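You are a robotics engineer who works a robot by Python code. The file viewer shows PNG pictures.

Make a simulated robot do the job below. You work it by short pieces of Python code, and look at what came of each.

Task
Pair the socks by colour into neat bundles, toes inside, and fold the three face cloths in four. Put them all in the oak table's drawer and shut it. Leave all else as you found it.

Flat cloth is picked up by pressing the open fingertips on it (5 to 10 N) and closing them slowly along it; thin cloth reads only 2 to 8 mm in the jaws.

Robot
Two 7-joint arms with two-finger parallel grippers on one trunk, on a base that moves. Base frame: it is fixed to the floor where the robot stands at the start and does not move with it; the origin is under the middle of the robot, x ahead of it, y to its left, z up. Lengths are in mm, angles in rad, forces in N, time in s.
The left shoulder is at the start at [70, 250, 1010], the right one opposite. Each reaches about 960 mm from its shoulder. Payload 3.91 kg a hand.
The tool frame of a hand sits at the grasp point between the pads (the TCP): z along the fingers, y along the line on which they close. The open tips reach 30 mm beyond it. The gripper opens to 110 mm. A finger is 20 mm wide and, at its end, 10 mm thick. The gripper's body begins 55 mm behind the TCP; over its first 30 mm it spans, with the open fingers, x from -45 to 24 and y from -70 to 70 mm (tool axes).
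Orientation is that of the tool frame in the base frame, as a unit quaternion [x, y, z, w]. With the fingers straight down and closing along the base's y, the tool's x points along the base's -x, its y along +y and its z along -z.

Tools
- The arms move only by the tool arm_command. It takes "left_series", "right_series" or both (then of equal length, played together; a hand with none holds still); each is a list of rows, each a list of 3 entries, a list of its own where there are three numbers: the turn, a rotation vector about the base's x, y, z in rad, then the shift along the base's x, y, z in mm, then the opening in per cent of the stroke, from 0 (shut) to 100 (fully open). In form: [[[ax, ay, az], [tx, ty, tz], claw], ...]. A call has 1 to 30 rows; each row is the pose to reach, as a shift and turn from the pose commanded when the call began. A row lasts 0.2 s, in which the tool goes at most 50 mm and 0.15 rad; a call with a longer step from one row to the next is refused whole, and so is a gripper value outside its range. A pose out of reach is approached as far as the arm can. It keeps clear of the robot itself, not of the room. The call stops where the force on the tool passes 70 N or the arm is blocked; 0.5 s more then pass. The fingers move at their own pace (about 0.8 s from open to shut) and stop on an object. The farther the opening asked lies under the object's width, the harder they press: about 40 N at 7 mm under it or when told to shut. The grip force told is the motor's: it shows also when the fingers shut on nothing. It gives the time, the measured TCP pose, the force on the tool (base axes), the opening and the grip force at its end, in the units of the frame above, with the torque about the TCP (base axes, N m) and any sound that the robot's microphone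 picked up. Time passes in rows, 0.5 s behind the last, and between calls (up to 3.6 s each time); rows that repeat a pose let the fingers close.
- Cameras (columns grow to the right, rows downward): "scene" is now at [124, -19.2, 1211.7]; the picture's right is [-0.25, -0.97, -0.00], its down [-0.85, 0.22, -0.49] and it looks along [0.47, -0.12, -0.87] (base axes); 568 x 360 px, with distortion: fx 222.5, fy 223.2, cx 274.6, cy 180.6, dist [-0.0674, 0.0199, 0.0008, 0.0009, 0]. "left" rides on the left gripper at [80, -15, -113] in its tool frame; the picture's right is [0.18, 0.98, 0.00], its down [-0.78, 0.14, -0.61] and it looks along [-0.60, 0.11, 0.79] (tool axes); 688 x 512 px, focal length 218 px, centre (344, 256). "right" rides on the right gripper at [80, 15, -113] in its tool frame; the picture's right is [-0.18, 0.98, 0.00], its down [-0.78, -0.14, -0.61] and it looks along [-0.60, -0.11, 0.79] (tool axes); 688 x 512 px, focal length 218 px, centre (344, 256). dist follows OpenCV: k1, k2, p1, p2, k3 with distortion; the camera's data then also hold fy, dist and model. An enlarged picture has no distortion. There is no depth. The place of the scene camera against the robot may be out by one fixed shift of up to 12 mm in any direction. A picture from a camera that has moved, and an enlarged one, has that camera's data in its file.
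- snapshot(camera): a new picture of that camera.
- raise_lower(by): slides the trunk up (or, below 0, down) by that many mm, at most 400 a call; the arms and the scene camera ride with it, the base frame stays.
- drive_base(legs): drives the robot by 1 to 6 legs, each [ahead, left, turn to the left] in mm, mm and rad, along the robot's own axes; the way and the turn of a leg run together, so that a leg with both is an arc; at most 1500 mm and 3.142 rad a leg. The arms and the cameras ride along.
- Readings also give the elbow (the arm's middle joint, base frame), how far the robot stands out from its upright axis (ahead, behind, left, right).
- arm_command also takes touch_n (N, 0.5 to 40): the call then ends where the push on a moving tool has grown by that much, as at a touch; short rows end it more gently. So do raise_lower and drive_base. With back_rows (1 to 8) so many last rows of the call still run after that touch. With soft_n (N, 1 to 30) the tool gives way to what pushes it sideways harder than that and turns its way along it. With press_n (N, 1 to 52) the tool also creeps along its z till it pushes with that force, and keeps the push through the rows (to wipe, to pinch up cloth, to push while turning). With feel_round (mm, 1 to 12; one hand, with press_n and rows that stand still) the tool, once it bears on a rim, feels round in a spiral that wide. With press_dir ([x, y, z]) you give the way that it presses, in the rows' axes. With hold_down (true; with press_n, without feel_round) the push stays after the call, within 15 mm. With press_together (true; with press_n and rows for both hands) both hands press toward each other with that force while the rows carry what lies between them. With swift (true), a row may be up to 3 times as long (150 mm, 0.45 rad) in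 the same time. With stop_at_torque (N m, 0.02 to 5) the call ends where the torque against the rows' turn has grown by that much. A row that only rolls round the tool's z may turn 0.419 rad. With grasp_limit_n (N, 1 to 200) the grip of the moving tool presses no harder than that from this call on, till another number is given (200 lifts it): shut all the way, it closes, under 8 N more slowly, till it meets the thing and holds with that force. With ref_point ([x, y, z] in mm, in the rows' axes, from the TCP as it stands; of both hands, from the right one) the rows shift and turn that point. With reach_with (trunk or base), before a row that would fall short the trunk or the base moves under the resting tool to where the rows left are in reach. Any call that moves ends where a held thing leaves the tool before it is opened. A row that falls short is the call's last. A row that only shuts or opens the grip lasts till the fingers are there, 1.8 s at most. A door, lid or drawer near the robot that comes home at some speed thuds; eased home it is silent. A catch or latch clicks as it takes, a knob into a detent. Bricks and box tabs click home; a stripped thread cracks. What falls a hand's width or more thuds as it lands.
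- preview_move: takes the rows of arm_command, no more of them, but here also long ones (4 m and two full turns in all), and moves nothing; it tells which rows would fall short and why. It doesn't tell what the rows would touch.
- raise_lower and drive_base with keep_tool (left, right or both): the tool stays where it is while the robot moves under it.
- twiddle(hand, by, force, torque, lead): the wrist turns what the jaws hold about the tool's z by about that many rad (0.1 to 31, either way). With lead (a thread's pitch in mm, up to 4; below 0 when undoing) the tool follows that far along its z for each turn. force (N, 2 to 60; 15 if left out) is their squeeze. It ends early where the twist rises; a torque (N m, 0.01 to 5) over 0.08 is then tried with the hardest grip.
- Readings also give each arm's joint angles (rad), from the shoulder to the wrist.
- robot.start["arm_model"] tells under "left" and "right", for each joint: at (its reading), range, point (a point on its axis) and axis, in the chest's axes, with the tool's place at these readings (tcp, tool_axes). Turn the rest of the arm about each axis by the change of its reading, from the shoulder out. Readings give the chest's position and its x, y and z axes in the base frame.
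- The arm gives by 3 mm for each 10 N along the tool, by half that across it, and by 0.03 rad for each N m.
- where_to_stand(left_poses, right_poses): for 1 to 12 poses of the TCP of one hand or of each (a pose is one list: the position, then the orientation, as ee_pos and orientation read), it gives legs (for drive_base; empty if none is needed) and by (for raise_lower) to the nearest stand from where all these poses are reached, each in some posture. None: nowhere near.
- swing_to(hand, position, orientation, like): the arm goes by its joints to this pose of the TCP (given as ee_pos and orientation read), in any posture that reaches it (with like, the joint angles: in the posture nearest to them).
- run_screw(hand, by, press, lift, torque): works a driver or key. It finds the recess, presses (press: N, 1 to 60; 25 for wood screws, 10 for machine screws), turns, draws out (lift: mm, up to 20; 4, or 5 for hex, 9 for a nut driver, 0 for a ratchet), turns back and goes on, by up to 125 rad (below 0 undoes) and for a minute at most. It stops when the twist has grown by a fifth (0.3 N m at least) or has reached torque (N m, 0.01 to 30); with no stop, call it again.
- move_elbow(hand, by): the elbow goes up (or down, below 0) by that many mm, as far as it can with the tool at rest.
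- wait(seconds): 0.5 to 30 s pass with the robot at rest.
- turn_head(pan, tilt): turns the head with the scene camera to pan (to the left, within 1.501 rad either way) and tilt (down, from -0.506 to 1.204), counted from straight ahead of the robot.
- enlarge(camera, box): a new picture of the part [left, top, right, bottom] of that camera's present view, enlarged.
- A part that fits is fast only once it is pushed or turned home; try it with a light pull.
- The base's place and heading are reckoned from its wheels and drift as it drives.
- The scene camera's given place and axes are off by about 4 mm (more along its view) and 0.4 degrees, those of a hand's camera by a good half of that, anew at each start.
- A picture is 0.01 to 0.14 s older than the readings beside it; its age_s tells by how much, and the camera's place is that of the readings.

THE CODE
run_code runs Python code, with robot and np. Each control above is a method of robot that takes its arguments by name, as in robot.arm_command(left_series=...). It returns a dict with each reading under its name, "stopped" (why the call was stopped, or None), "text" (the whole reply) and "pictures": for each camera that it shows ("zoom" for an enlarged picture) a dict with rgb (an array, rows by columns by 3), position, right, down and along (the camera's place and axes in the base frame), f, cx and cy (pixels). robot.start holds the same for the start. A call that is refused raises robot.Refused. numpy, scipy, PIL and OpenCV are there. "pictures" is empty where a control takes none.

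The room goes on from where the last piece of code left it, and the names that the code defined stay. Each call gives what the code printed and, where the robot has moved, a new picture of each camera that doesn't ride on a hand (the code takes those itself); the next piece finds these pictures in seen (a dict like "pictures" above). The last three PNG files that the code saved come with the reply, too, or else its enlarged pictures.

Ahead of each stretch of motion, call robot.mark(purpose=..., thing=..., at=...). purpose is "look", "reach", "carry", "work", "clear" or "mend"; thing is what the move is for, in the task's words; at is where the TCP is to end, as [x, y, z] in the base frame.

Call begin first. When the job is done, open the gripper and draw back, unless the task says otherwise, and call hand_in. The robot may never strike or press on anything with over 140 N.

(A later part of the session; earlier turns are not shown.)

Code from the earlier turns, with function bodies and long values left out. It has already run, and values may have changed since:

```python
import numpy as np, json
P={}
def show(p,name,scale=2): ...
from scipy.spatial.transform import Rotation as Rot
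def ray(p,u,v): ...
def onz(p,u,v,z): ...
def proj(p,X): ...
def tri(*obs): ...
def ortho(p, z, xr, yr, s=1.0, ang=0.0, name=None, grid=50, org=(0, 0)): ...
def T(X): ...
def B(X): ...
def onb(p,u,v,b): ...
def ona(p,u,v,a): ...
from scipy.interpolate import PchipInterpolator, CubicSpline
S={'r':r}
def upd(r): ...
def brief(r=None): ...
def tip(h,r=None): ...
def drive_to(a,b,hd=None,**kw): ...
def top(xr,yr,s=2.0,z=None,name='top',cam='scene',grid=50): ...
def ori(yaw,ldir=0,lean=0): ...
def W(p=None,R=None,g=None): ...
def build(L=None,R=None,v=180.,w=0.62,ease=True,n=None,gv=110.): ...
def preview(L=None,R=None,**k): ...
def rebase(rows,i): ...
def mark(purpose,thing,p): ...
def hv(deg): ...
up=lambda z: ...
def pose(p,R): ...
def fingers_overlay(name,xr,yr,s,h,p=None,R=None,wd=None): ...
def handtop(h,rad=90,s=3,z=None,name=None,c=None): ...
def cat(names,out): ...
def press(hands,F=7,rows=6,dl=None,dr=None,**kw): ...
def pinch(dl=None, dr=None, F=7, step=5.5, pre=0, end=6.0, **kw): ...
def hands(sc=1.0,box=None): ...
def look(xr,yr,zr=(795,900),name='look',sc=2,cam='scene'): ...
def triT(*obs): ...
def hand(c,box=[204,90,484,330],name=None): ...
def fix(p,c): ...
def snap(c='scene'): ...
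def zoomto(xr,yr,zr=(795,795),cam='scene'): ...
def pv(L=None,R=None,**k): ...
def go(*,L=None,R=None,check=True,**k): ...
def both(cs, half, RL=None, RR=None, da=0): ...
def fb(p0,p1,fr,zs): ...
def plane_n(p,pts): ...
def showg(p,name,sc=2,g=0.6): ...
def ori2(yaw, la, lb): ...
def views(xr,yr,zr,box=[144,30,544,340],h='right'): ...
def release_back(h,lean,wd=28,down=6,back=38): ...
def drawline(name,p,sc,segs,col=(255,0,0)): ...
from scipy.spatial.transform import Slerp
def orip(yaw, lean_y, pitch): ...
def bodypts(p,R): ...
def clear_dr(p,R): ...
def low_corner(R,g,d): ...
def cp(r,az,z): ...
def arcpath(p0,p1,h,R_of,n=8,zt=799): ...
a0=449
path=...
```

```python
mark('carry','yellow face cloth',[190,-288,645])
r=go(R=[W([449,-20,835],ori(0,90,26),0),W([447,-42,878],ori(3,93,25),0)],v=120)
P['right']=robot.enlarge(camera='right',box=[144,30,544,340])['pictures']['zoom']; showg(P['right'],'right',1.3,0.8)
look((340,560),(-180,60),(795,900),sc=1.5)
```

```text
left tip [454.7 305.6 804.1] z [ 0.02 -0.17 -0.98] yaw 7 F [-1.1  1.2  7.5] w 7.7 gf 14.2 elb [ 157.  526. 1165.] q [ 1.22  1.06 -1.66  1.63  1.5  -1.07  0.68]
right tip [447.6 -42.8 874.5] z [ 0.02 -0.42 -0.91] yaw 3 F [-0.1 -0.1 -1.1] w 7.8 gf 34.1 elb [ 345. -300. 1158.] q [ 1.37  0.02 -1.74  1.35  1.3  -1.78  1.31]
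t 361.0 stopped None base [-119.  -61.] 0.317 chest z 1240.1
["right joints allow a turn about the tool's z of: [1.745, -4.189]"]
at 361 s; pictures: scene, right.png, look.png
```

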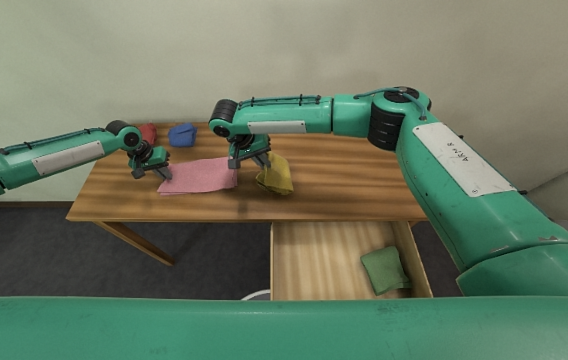

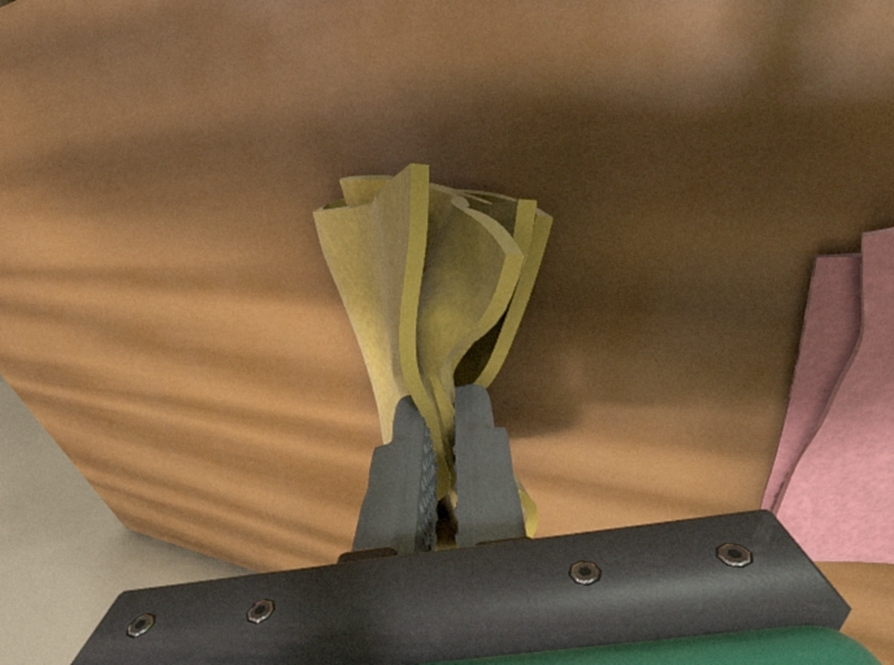

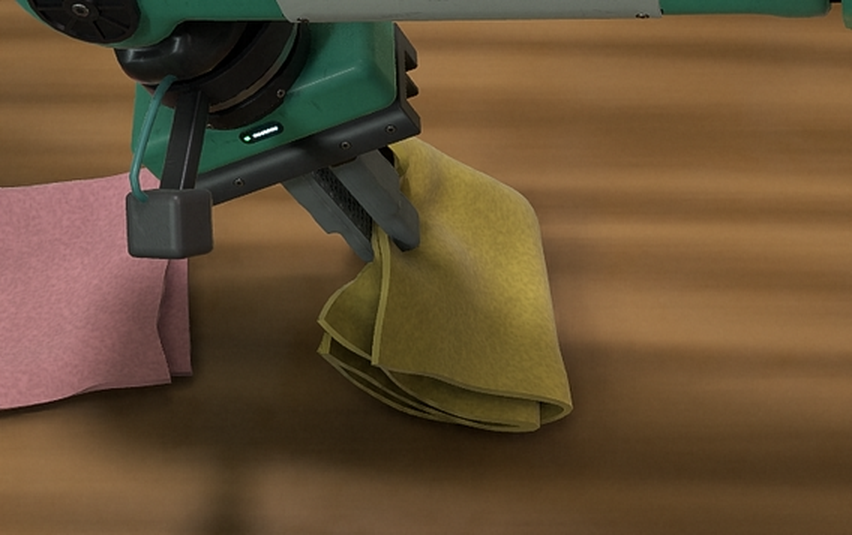

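```python
P['right']=robot.enlarge(camera='right',box=[304,160,404,270])['pictures']['zoom']; showg(P['right'],'right',1.3,0.6)
q=zoomto((400,500),(-80,-10),(840,890)); showg(q,'look',1.5,0.7)
try:
    q=zoomto((360,540),(-110,0),(795,900),cam='left'); showg(q,'lz',1.2,0.7)
except Exception as e: print(e)
```

```text
at 361 s; pictures: right.png, look.png, lz.png
```

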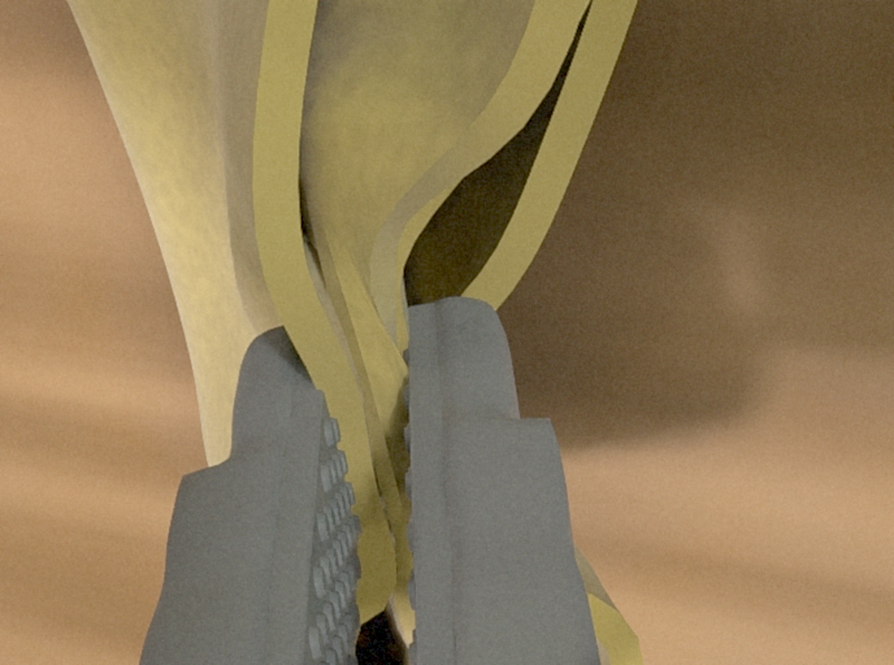

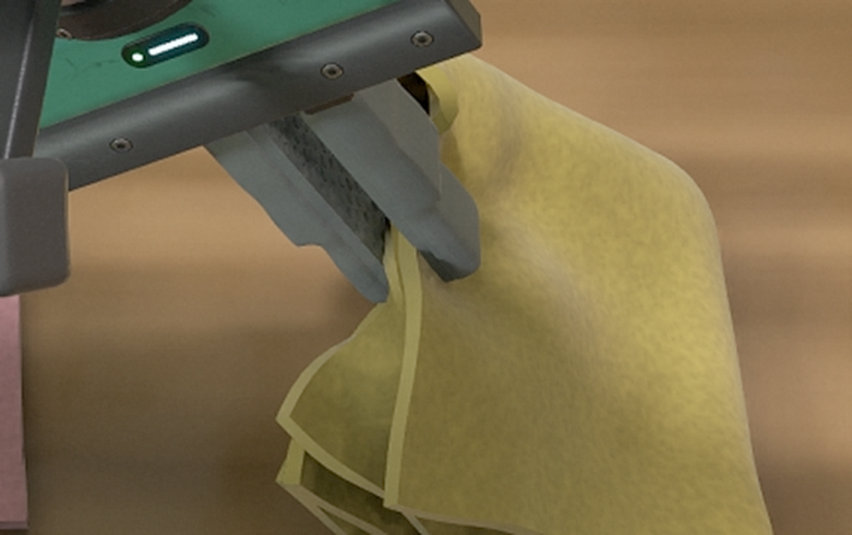

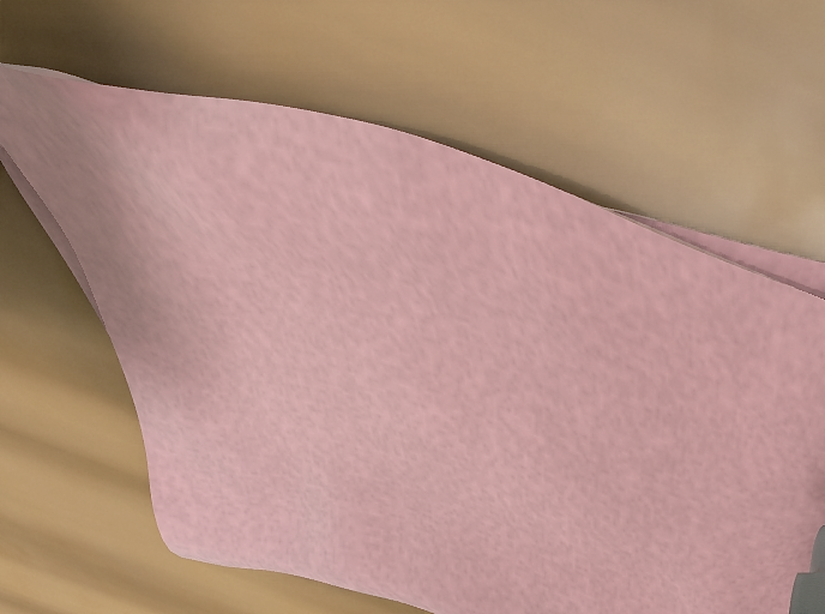

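```python
def resamp(h,ws,n):
    p0,r0=tip(h); ps=np.array([p0]+[w[0] for w in ws]); rs=Rot.concatenate([r0]+[w[1] for w in ws]); gs=np.array([S['g'][h]]+[w[2] for w in ws],float)
    s=np.r_[0,np.cumsum(np.maximum(np.linalg.norm(np.diff(ps,axis=0),axis=1)/180,(rs[1:]*rs[:-1].inv()).magnitude()/0.62))]; u=np.linspace(0,s[-1],n+1)[1:]; u[-1]=s[-1]
    pp=PchipInterpolator(s,ps)(u); rr=Slerp(s,rs)(u); gg=np.interp(u,s,gs)
    return [W(pp[i],rr[i],gg[i]) for i in range(n)]
Rw=resamp('right',[W([440,-85,921],ori(15,105,22),0),W([402,-152,933],ori(42,132,19),0),W([340,-226,931],ori(68,158,18),0),W([272,-284,917],ori(90,180,18),0)],8)
Lw=arcpath([454.7,305.6,804],[485,96,820],101,lambda s: ori(7,97,10-40*s))
mark('work','pink face cloth',[485,96,820])
r=go(L=Lw,R=Rw,v=150)
P['right']=robot.enlarge(camera='right',box=[144,30,544,340])['pictures']['zoom']; showg(P['right'],'right',1,0.7)
P['left']=robot.enlarge(camera='left',box=[144,30,544,340])['pictures']['zoom']; showg(P['left'],'left',1,0.7); cat(['left','right'],'hands')
top((330,600),(10,300),2.4,805,'tp',grid=20)
look((200,340),(-380,-200),(780,930),sc=1.2)
```

```text
left tip [484.3  95.8 817.2] z [-0.06  0.5  -0.87] yaw 7 F [ 0.4 -0.3  0.6] w 5.1 gf 4.6 elb [ 330.  291. 1147.] q [ 1.34  0.31 -1.84  1.38  1.25 -1.7   1.28]
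right tip [ 273.5 -285.5  916.1] z [ 0.3   0.   -0.95] yaw 90 F [-0.1  0.3 -0.9] w 7.2 gf 31.8 elb [ 178. -641. 1225.] q [ 1.53  1.01 -2.    2.52  0.86 -1.33  0.06]
t 365.6 stopped None base [-119.  -61.] 0.317 chest z 1241.0
["left joints allow a turn about the tool's z of: [4.189, -1.745]", "right joints allow a turn about the tool's z of: [0.0, 0.0]"]
at 366 s; pictures: scene, hands.png, tp.png, look.png
```

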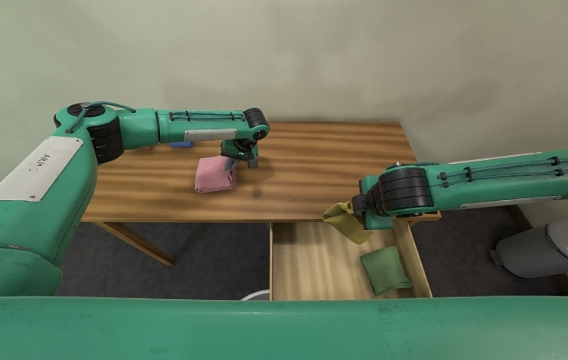

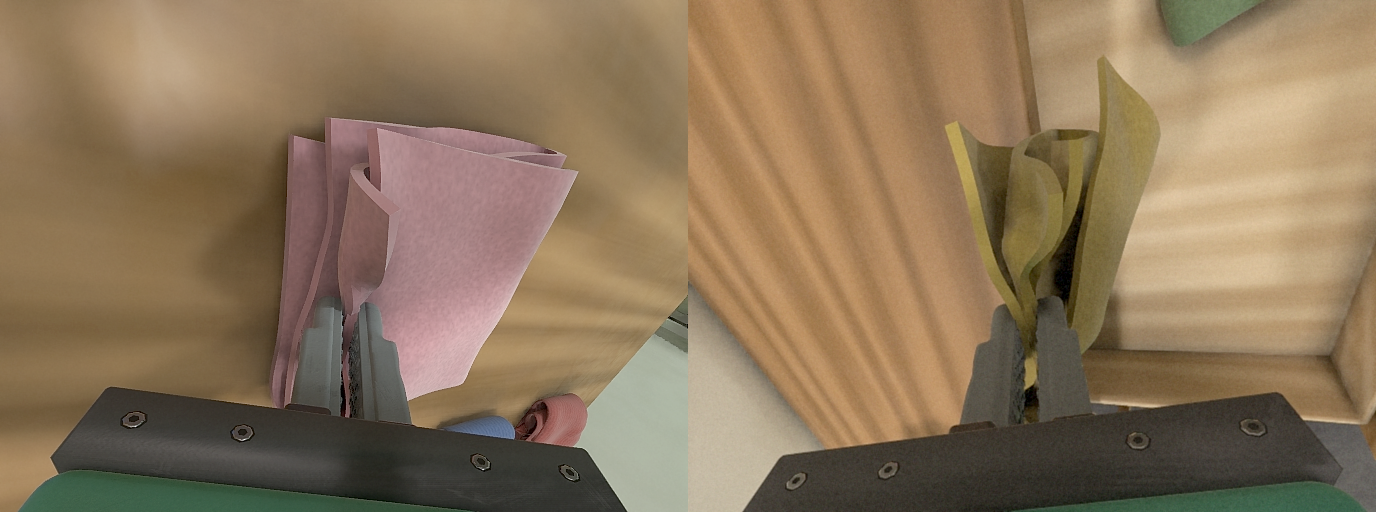

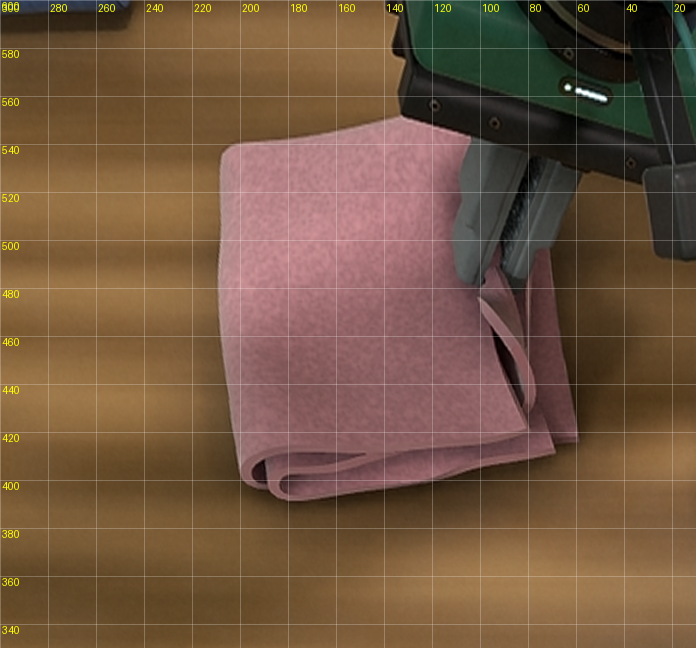

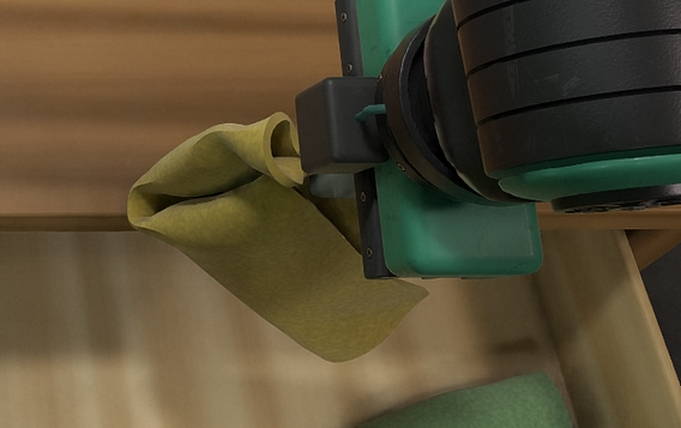

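```python
P['right']=robot.enlarge(camera='right',box=[270,40,470,290])['pictures']['zoom']; showg(P['right'],'right',1.5,0.6)
P['a']=zoomto((200,340),(-380,-200),(780,930)); showg(P['a'],'look',1.5,0.7)
P['l']=snap('left'); showg(P['l'],'left',1.3,0.7)
print(P['right']['rgb'].shape,P['a']['rgb'].shape)
```

```text
(512, 688, 3) (357, 568, 3)
at 366 s; pictures: right.png, look.png, left.png
```

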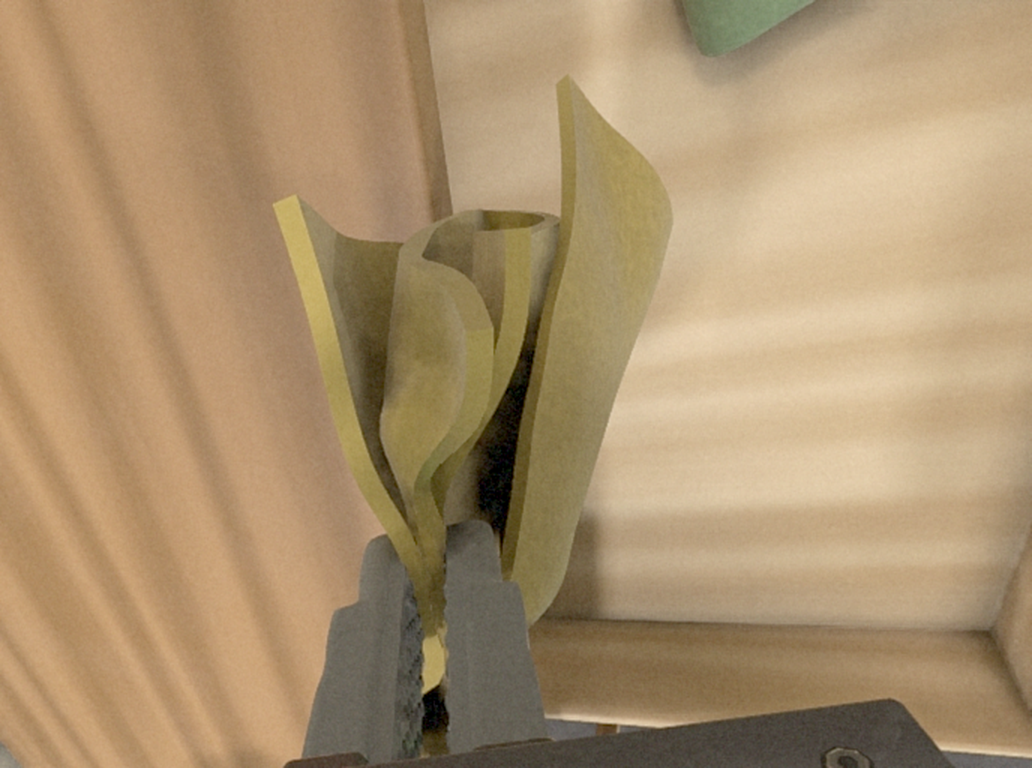

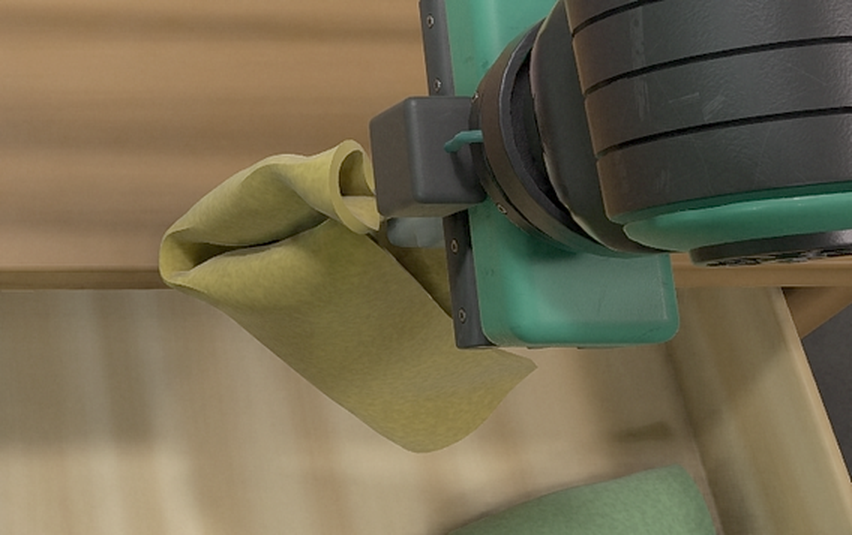

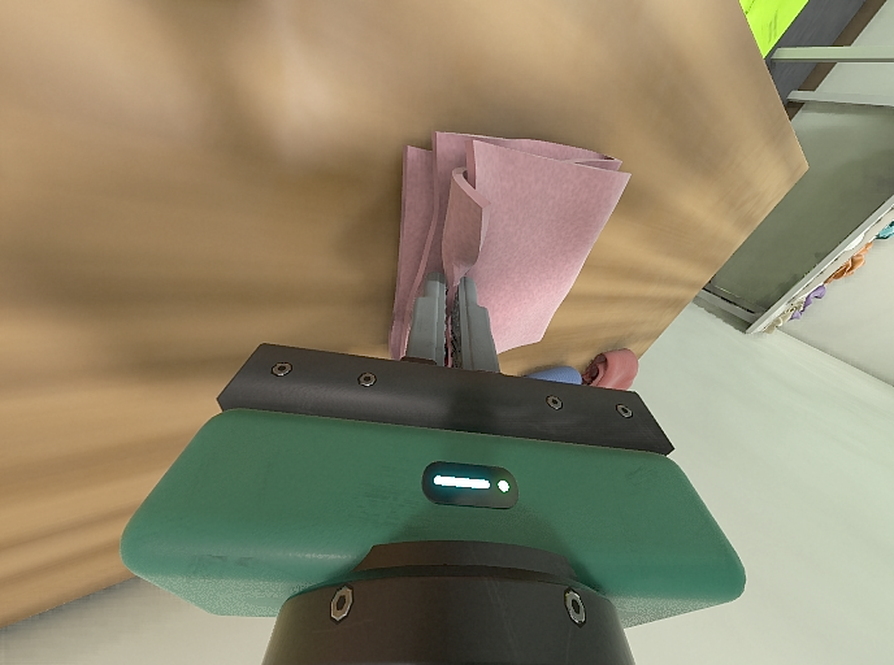

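```python
qr,qs=P['right'],P['a']
print('L4 corner',triT((qr,565/1.5,77/1.5),(qs,536/1.5,365/1.5)))
print('outer fold end',triT((qr,668/1.5,205/1.5),(qs,425/1.5,452/1.5)))
for z in (800,810,820): print('apex',T(onz(qs,163/1.5,262/1.5,z)).round())
for z in (900,910,920,930): print('L1',T(onz(qr,286/1.5,200/1.5,z)).round(),'L2',T(onz(qr,482/1.5,330/1.5,z)).round(),'L3',T(onz(qr,517/1.5,230/1.5,z)).round())
```

```text
L4 corner (array([ 256.9, -373.2,  792.8]), [0.3, 0.3])
outer fold end (array([ 230.4, -333. ,  755.2]), [1.6, 1.6])
apex [ 302. -218.  800.]
apex [ 298. -216.  810.]
apex [ 293. -214.  820.]
L1 [ 297. -362.  900.] L2 [ 260. -333.  900.] L3 [ 251. -350.  900.]
L1 [ 292. -362.  910.] L2 [ 257. -335.  910.] L3 [ 248. -351.  910.]
L1 [ 286. -363.  920.] L2 [ 254. -338.  920.] L3 [ 246. -352.  920.]
L1 [ 281. -363.  930.] L2 [ 251. -340.  930.] L3 [ 244. -353.  930.]
at 366 s; pictures: none, as the robot has not moved
```

```python
mark('carry','yellow face cloth',[190,-284,645])
bb=-284
r=go(R=[W([247,bb,885],ori(90,180,19),0),W([252,bb,820],ori(90,180,25),0),W([264,bb,772],ori(90,180,30),0),W([266,bb,738],ori(90,180,33),0)],v=110)
def rv(box=[144,30,544,340],xr=(120,330),yr=(-420,-170),zr=(625,760)):
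    P['right']=robot.enlarge(camera='right',box=box)['pictures']['zoom']; showg(P['right'],'right',1.3,0.7)
    P['a']=zoomto(xr,yr,zr); showg(P['a'],'look',1.5,0.8)
rv()
```

```text
Traceback (most recent call last):
  File "code137", line 3, in <module>
    r=go(R=[W([247,bb,885],ori(90,180,19),0),W([252,bb,820],ori(90,180,25),0),W([264,bb,772],ori(90,180,30),0),W([266,bb,738],ori(90,180,33),0)],v=110)
  File "code48", line 10, in go
    assert t.startswith('every row'),t
           ~~~~~~~~~~~~^^^^^^^^^^^^^
AssertionError: right hand would fall short: row 1, 2, 3, 4 (row 1: joint 4 at its end (1 is at the shoulder); short by 10.0 mm and 0.0 rad; another posture of the arm reaches the last pose; with reach_with the robot looks for a place from which the rows are in reach)
at 366 s; pictures: scene
```

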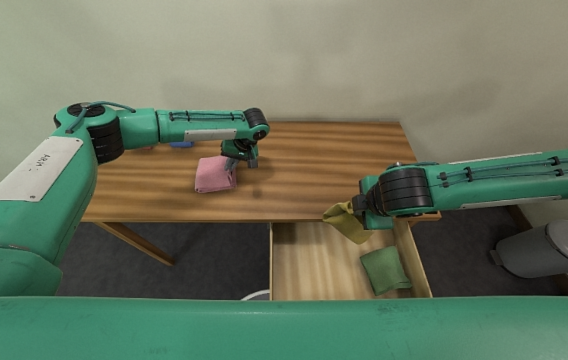

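```python
path=[W([257,bb,899],ori(90,180,11),0),W([249,bb,855],ori(90,180,15),0),W([254,bb,812],ori(90,180,24),0),W([264,bb,772],ori(90,180,30),0),W([266,bb,738],ori(90,180,33),0)]
r=go(R=path,v=110)
def rv(box=[144,30,544,340],xr=(120,330),yr=(-420,-170),zr=(625,760)):
    P['right']=robot.enlarge(camera='right',box=box)['pictures']['zoom']; showg(P['right'],'right',1.3,0.7)
    P['a']=zoomto(xr,yr,zr); showg(P['a'],'look',1.5,0.8)
rv()
```

```text
left tip [484.6  96.1 817.2] z [-0.06  0.49 -0.87] yaw 7 F [-0.3 -0.1  0.8] w 5.2 gf 5.1 elb [ 332.  290. 1150.] q [ 1.35  0.31 -1.85  1.38  1.26 -1.69  1.28]
right tip [ 264.3 -282.7  739. ] z [ 0.55  0.   -0.84] yaw 90 F [ 0.6  0.2 -0.7] w 7.2 gf 31.4 elb [ 183. -606. 1100.] q [ 1.07  0.87 -2.19  2.25 -0.01 -1.28  0.39]
t 370.0 stopped None base [-119.  -61.] 0.317 chest z 1240.5
["right joints allow a turn about the tool's z of: [4.538, -3.665]"]
at 370 s; pictures: scene, right.png, look.png
```

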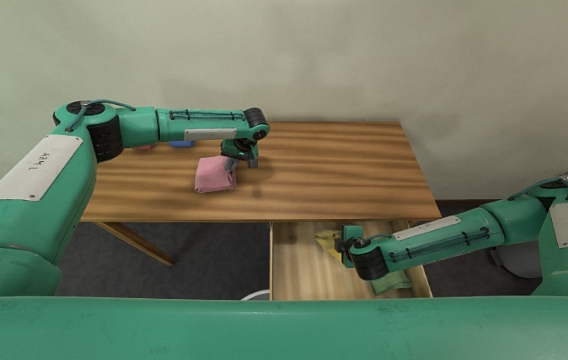

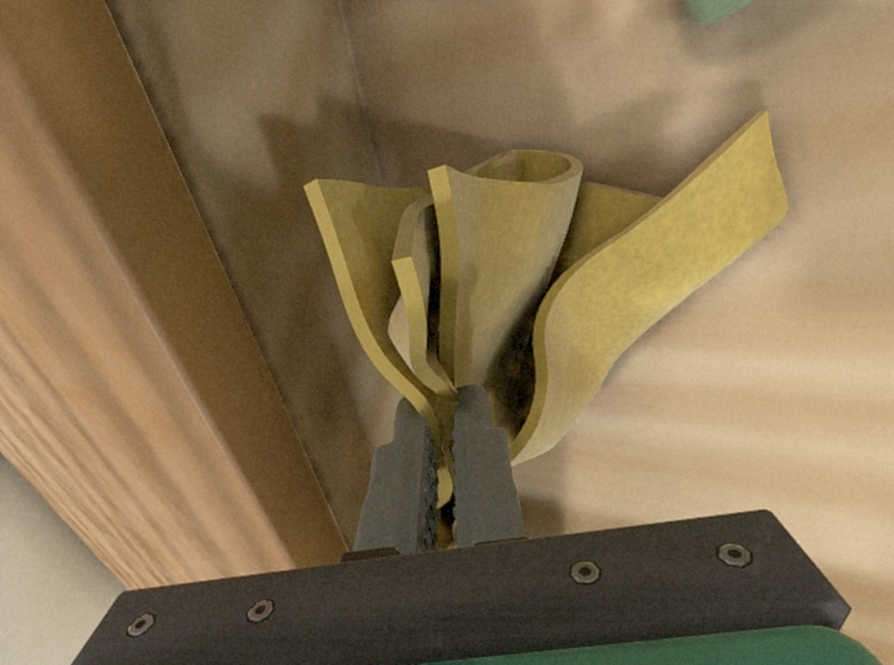

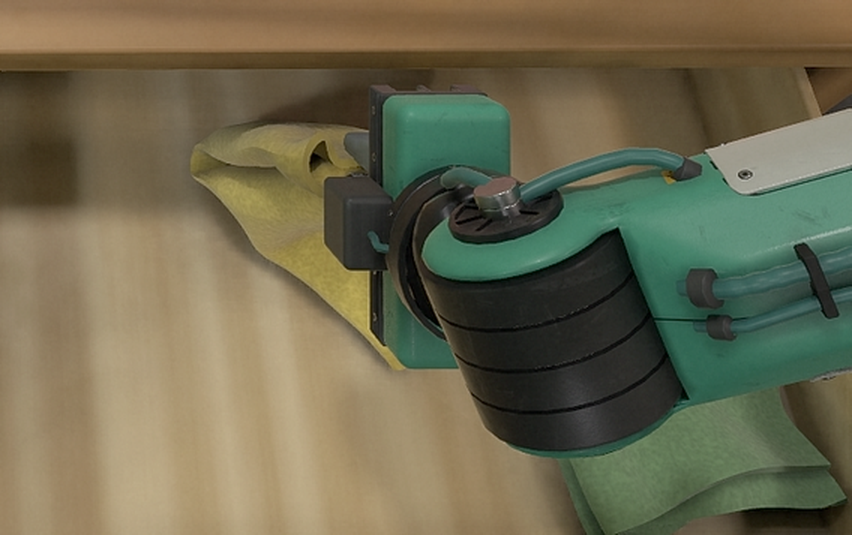

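```python
qr,qs=P['right'],P['a']
for nm,(u,v) in (('edge1',(583,183)),('edge2',(660,197)),('turn',(788,208)),('side',(700,280)),('side2',(620,355))):
    print(nm,T(onz(qr,u/1.3,v/1.3,632)).round(),T(onz(qr,u/1.3,v/1.3,642)).round())
for z in (640,660,680,700): print('K',T(onz(qr,765/1.3,113/1.3,z)).round(),'innerfold',T(onz(qr,530/1.3,160/1.3,z-10)).round())
for z in (632,645): print('apex',T(onz(qs,193/1.5,165/1.5,z)).round(),'L4 left',T(onz(qs,255/1.5,245/1.5,z)).round(),T(onz(qs,395/1.5,368/1.5,z)).round())
```

```text
edge1 [ 256. -333.  632.] [ 253. -335.  642.]
edge2 [ 226. -325.  632.] [ 224. -327.  642.]
turn [ 183. -318.  632.] [ 183. -320.  642.]
side [ 208. -294.  632.] [ 206. -298.  642.]
side2 [ 238. -260.  632.] [ 235. -264.  642.]
K [ 195. -347.  640.] innerfold [ 280. -344.  630.]
K [ 193. -349.  660.] innerfold [ 271. -345.  650.]
K [ 191. -350.  680.] innerfold [ 261. -347.  670.]
K [ 189. -352.  700.] innerfold [ 252. -349.  690.]
apex [ 301. -216.  632.] L4 left [ 254. -246.  632.] [ 188. -314.  632.]
apex [ 296. -214.  645.] L4 left [ 250. -243.  645.] [ 185. -310.  645.]
at 370 s; pictures: none, as the robot has not moved
```

```python
mark('mend','yellow face cloth',[268,-287,738])
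path=[W([270,-284,770],ori(96,186,33),0),W([273,-285,794],ori(105,195,33),0),W([274,-287,770],ori(107,197,33),0),W([274,-287,738],ori(107,197,33),0)]
r=go(R=path,v=80)
rv()
```

```text
left tip [484.3  95.9 817.3] z [-0.06  0.5  -0.87] yaw 7 F [0.2 0.2 0.9] w 5.2 gf 4.9 elb [ 332.  290. 1150.] q [ 1.35  0.31 -1.85  1.38  1.26 -1.69  1.28]
right tip [ 273.8 -286.9  737.9] z [ 0.53  0.16 -0.83] yaw 107 F [ 0.2  0.3 -0.8] w 7.2 gf 30.7 elb [ 146. -638. 1115.] q [ 1.04  1.   -2.13  2.23 -0.06 -1.    0.07]
t 372.4 stopped None base [-119.  -61.] 0.317 chest z 1240.0
["right joints allow a turn about the tool's z of: [5.061, -3.316]"]
at 373 s; pictures: scene, right.png, look.png
```

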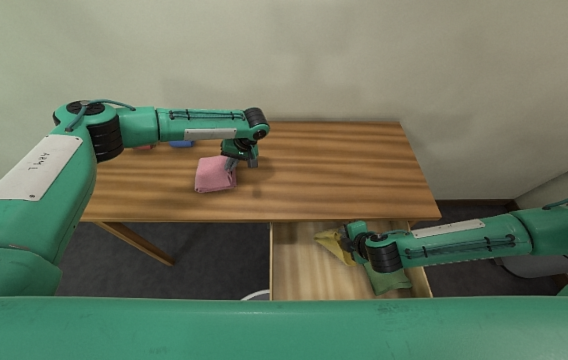

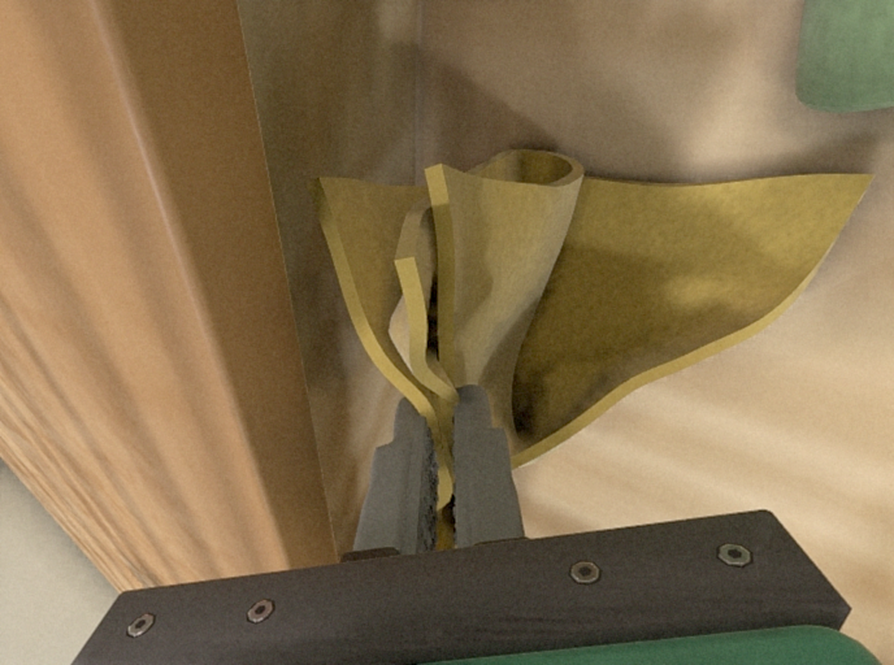

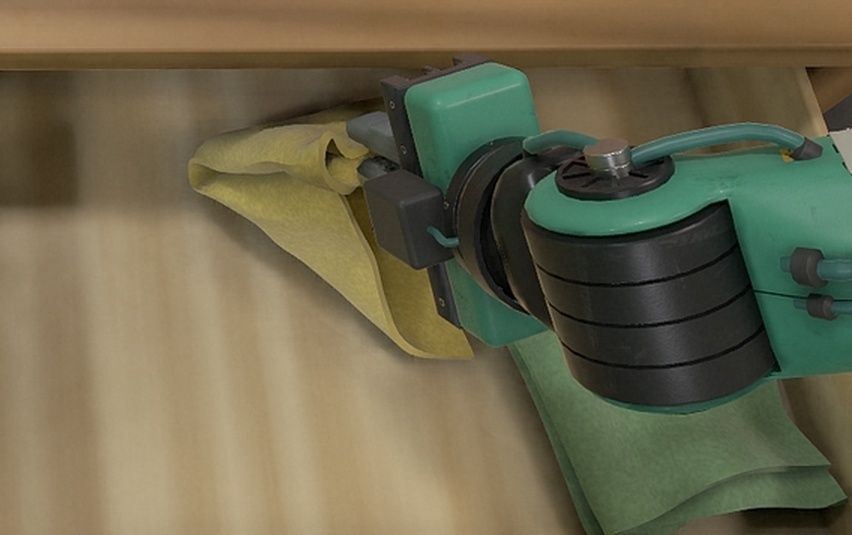

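```python
qr,qs=P['right'],P['a']
print('K',triT((qr,873/1.3,175/1.3),(qs,473/1.5,357/1.5)))
for nm,(u,v) in (('edge1',(585,180)),('edge2',(690,185)),('edge3',(780,178))):
    print(nm,T(onz(qr,u/1.3,v/1.3,630)).round())
for z in (632,645): print('apex',T(onz(qs,189/1.5,175/1.5,z)).round())
for z in (640,650,660): print('innerfold',T(onz(qr,530/1.3,155/1.3,z)).round())
```

```text
K (array([ 191.3, -357.4,  633.1]), [1.8, 1.8])
edge1 [ 281. -338.  630.]
edge2 [ 241. -345.  630.]
edge3 [ 214. -352.  630.]
apex [ 295. -213.  632.]
apex [ 290. -211.  645.]
innerfold [ 303. -345.  640.]
innerfold [ 299. -347.  650.]
innerfold [ 294. -349.  660.]
at 373 s; pictures: none, as the robot has not moved
```

```python
mark('carry','yellow face cloth',[213,-286,647])
path=[W([248,-286.5,715],ori(104,194,33),0),W([225,-286,686],ori(102,192,32),0),W([215,-286,662],ori(100,190,30),0),W([213,-286,647],ori(100,190,26),0)]
r=go(R=path,v=80)
rv(zr=(625,700))
```

```text
left tip [484.2  95.9 817.3] z [-0.06  0.5  -0.87] yaw 7 F [ 0.1 -0.   0.8] w 5.2 gf 4.7 elb [ 332.  290. 1150.] q [ 1.35  0.3  -1.85  1.38  1.26 -1.69  1.28]
right tip [ 213.4 -285.9  647.7] z [ 0.43  0.07 -0.9 ] yaw 100 F [-0.6 -0.2  1.5] w 7.0 gf 30.5 elb [ 146. -607. 1053.] q [ 0.84  0.87 -2.12  2.08 -0.09 -1.08  0.21]
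t 375.0 stopped None base [-119.  -61.] 0.317 chest z 1240.7
["right joints allow a turn about the tool's z of: [4.887, -3.491]"]
at 375 s; pictures: scene, right.png, look.png
```

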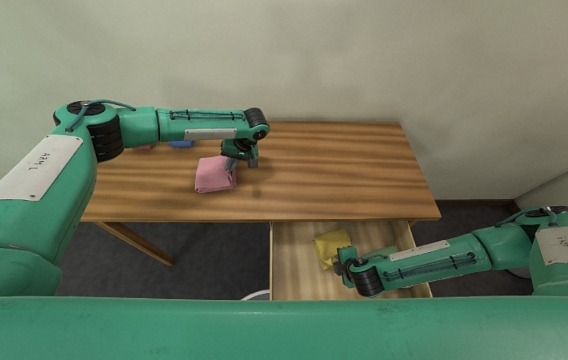

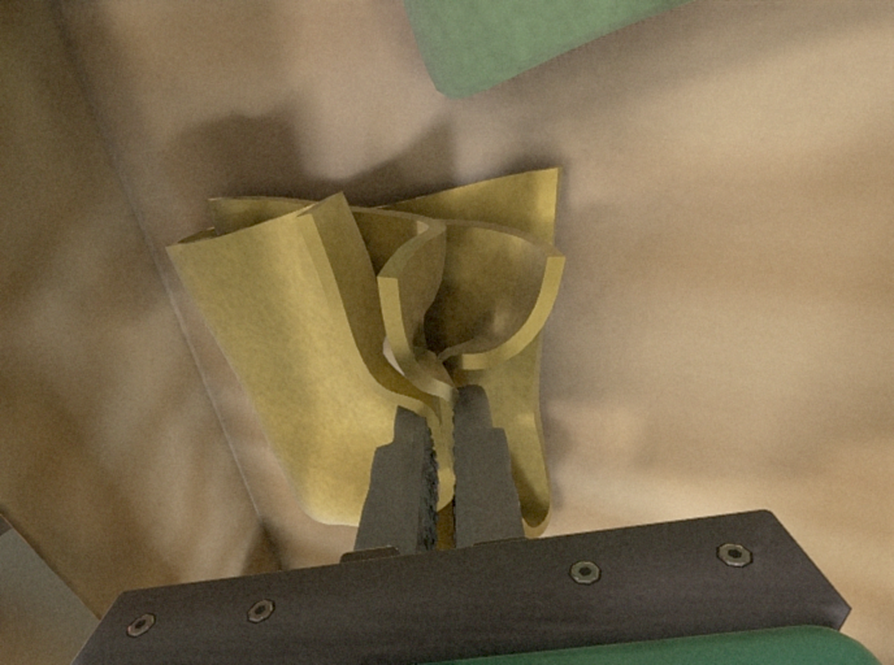

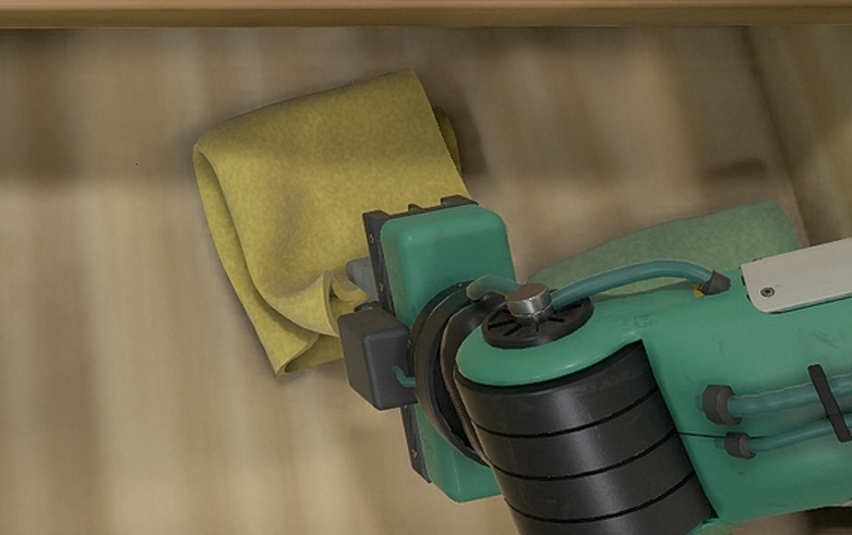

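```python
d3=hv(10); far=np.array([216.7,-285.3,0])
def rel(g,lean,z): return W(far-d3*g/2*np.cos(np.radians(lean))+[0,0,z],ori(100,190,lean),g)
mark('clear','yellow face cloth',[186,-291,643])
r=go(R=[rel(24,18,645),rel(44,8,643.5),rel(66,1,642.5)],v=45,gv=45)
rv(zr=(625,700))
```

```text
left tip [484.3  96.  817.3] z [-0.06  0.5  -0.87] yaw 7 F [0.  0.  0.9] w 5.2 gf 4.8 elb [ 332.  290. 1150.] q [ 1.35  0.31 -1.85  1.38  1.26 -1.69  1.28]
right tip [ 184.4 -291.4  642.2] z [ 0.02  0.   -1.  ] yaw 100 F [0.7 0.7 0.3] w 65.9 gf 0.8 elb [ 193. -590. 1083.] q [ 1.03  0.81 -2.19  2.03  0.6  -0.98 -0.07]
t 377.3 stopped None base [-119.  -61.] 0.317 chest z 1240.7
["right joints allow a turn about the tool's z of: [4.887, -3.142]"]
at 377 s; pictures: scene, right.png, look.png
```

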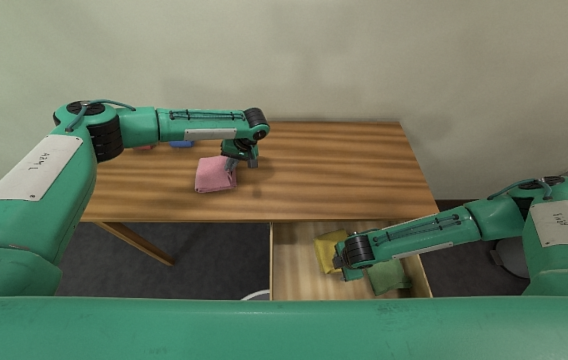

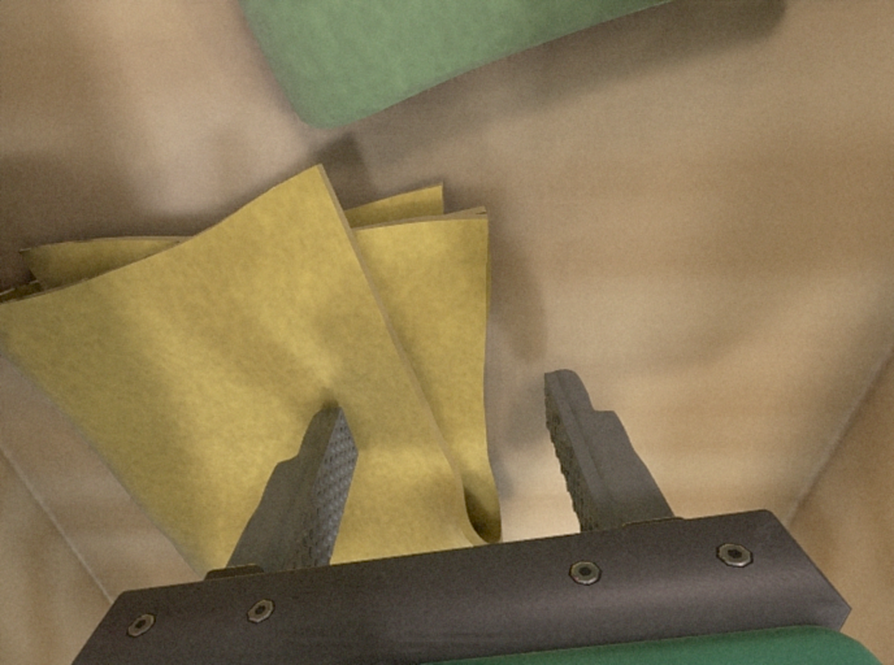

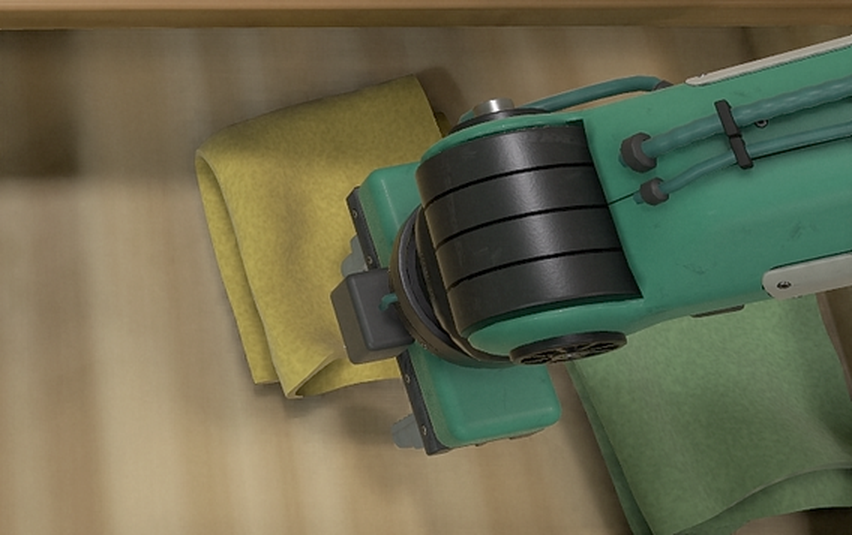

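```python
qr=P['right']
print('L4',T(onz(qr,442/1.3,184/1.3,629)).round(),'L3',T(onz(qr,486/1.3,208/1.3,633)).round(),'L2',T(onz(qr,487/1.3,219/1.3,637)).round())
for z in (640,650,660): print('L1',T(onz(qr,321/1.3,165/1.3,z)).round())
handtop('right',110,3.5,638,c=[230,-290,0])
```

```text
L4 [ 186. -359.  629.] L3 [ 174. -353.  633.] L2 [ 174. -351.  637.]
L1 [ 217. -364.  640.]
L1 [ 215. -365.  650.]
L1 [ 212. -366.  660.]
at 377 s; pictures: ht_right.png
```

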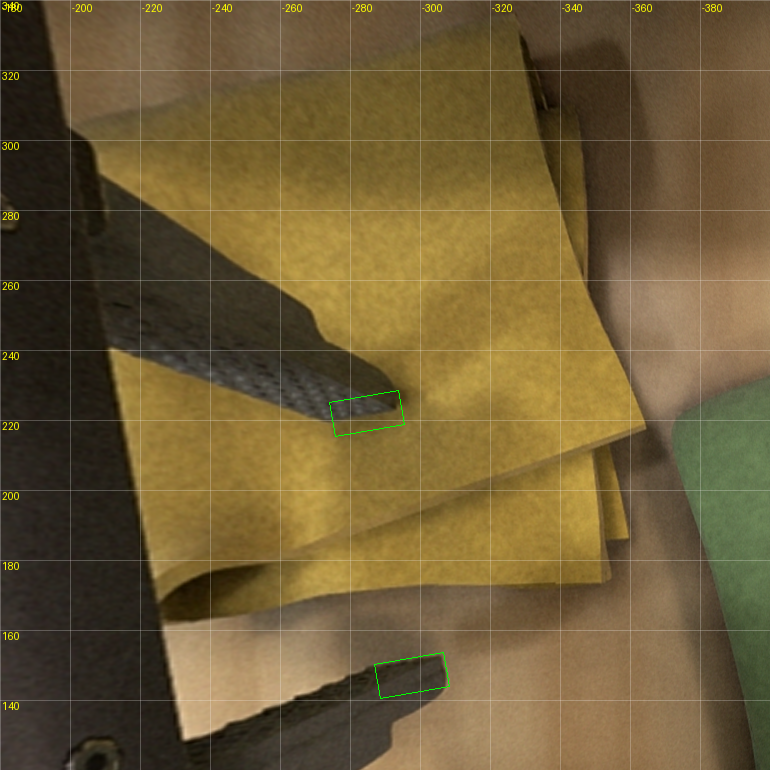

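```python
mark('work','yellow face cloth',[170,-280,642])
r=go(R=[W([182,-289.5,641.3],ori(99,190,0),66),W([170,-280,641.5],ori(93,190,0),66)],v=35)
handtop('right',110,3.5,638,c=[230,-290,0]); look((120,350),(-420,-170),(625,660),sc=1.5)
```

```text
left tip [484.3  96.  817.3] z [-0.06  0.5  -0.87] yaw 7 F [ 0.1 -0.   0.9] w 5.2 gf 4.8 elb [ 332.  290. 1150.] q [ 1.35  0.31 -1.85  1.38  1.26 -1.69  1.28]
right tip [ 169.5 -280.   642.2] z [ 0.  0. -1.] yaw 93 F [0.7 0.1 0.8] w 65.9 gf 1.2 elb [ 187. -587. 1071.] q [ 0.98  0.8  -2.15  2.05  0.59 -1.02  0.05]
t 378.9 stopped None base [-119.  -61.] 0.317 chest z 1240.6
["right joints allow a turn about the tool's z of: [4.712, -3.316]"]
at 379 s; pictures: scene, ht_right.png, look.png
```

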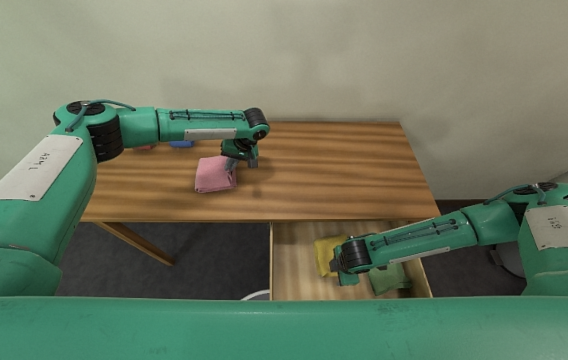

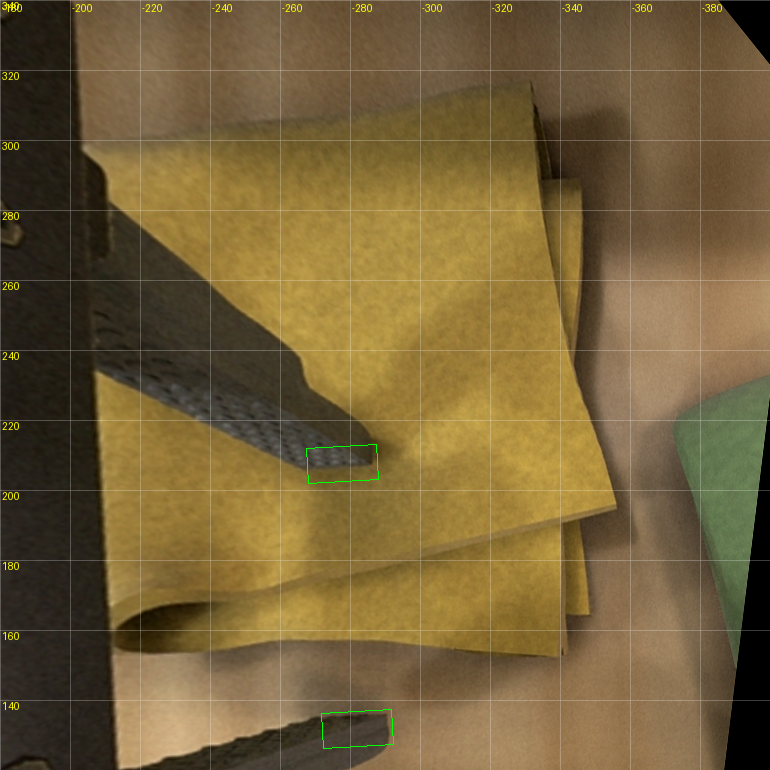

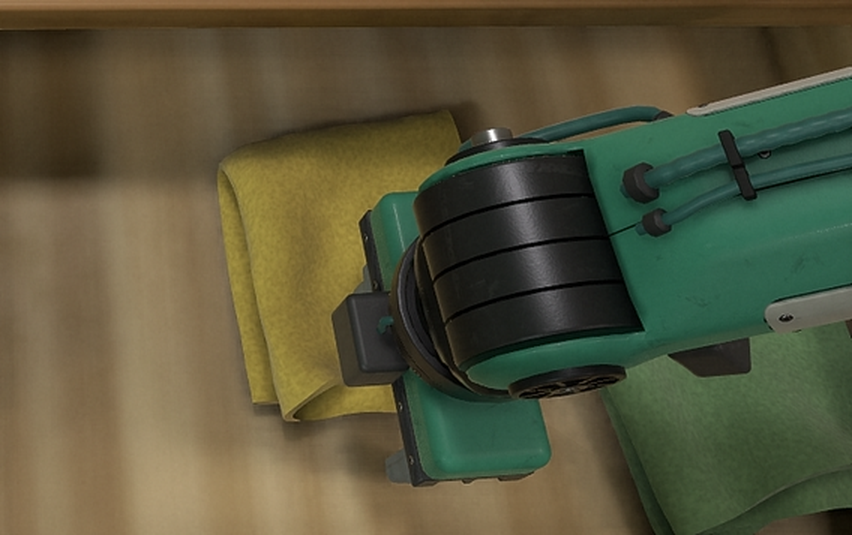

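```python
mark('mend','yellow face cloth',[193,-322,645])
r=go(R=[W([171,-282,655],ori(93),62),W([190,-318,657],ori(100),38)],v=70,gv=60)
handtop('right',110,3.5,638,c=[230,-290,0]); rv(zr=(625,660))
```

```text
left tip [484.4  96.  817.3] z [-0.06  0.5  -0.87] yaw 7 F [0. 0. 1.] w 5.2 gf 4.9 elb [ 332.  290. 1150.] q [ 1.35  0.31 -1.85  1.38  1.26 -1.69  1.28]
right tip [ 189.8 -317.7  656.2] z [-0.01  0.   -1.  ] yaw 100 F [-0.1  0.3 -0.5] w 37.3 gf 0.1 elb [ 180. -611. 1104.] q [ 1.08  0.88 -2.19  2.06  0.66 -0.95 -0.16]
t 380.7 stopped None base [-119.  -61.] 0.317 chest z 1240.7
["right joints allow a turn about the tool's z of: [4.887, -3.142]"]
at 381 s; pictures: scene, ht_right.png, right.png, look.png
```

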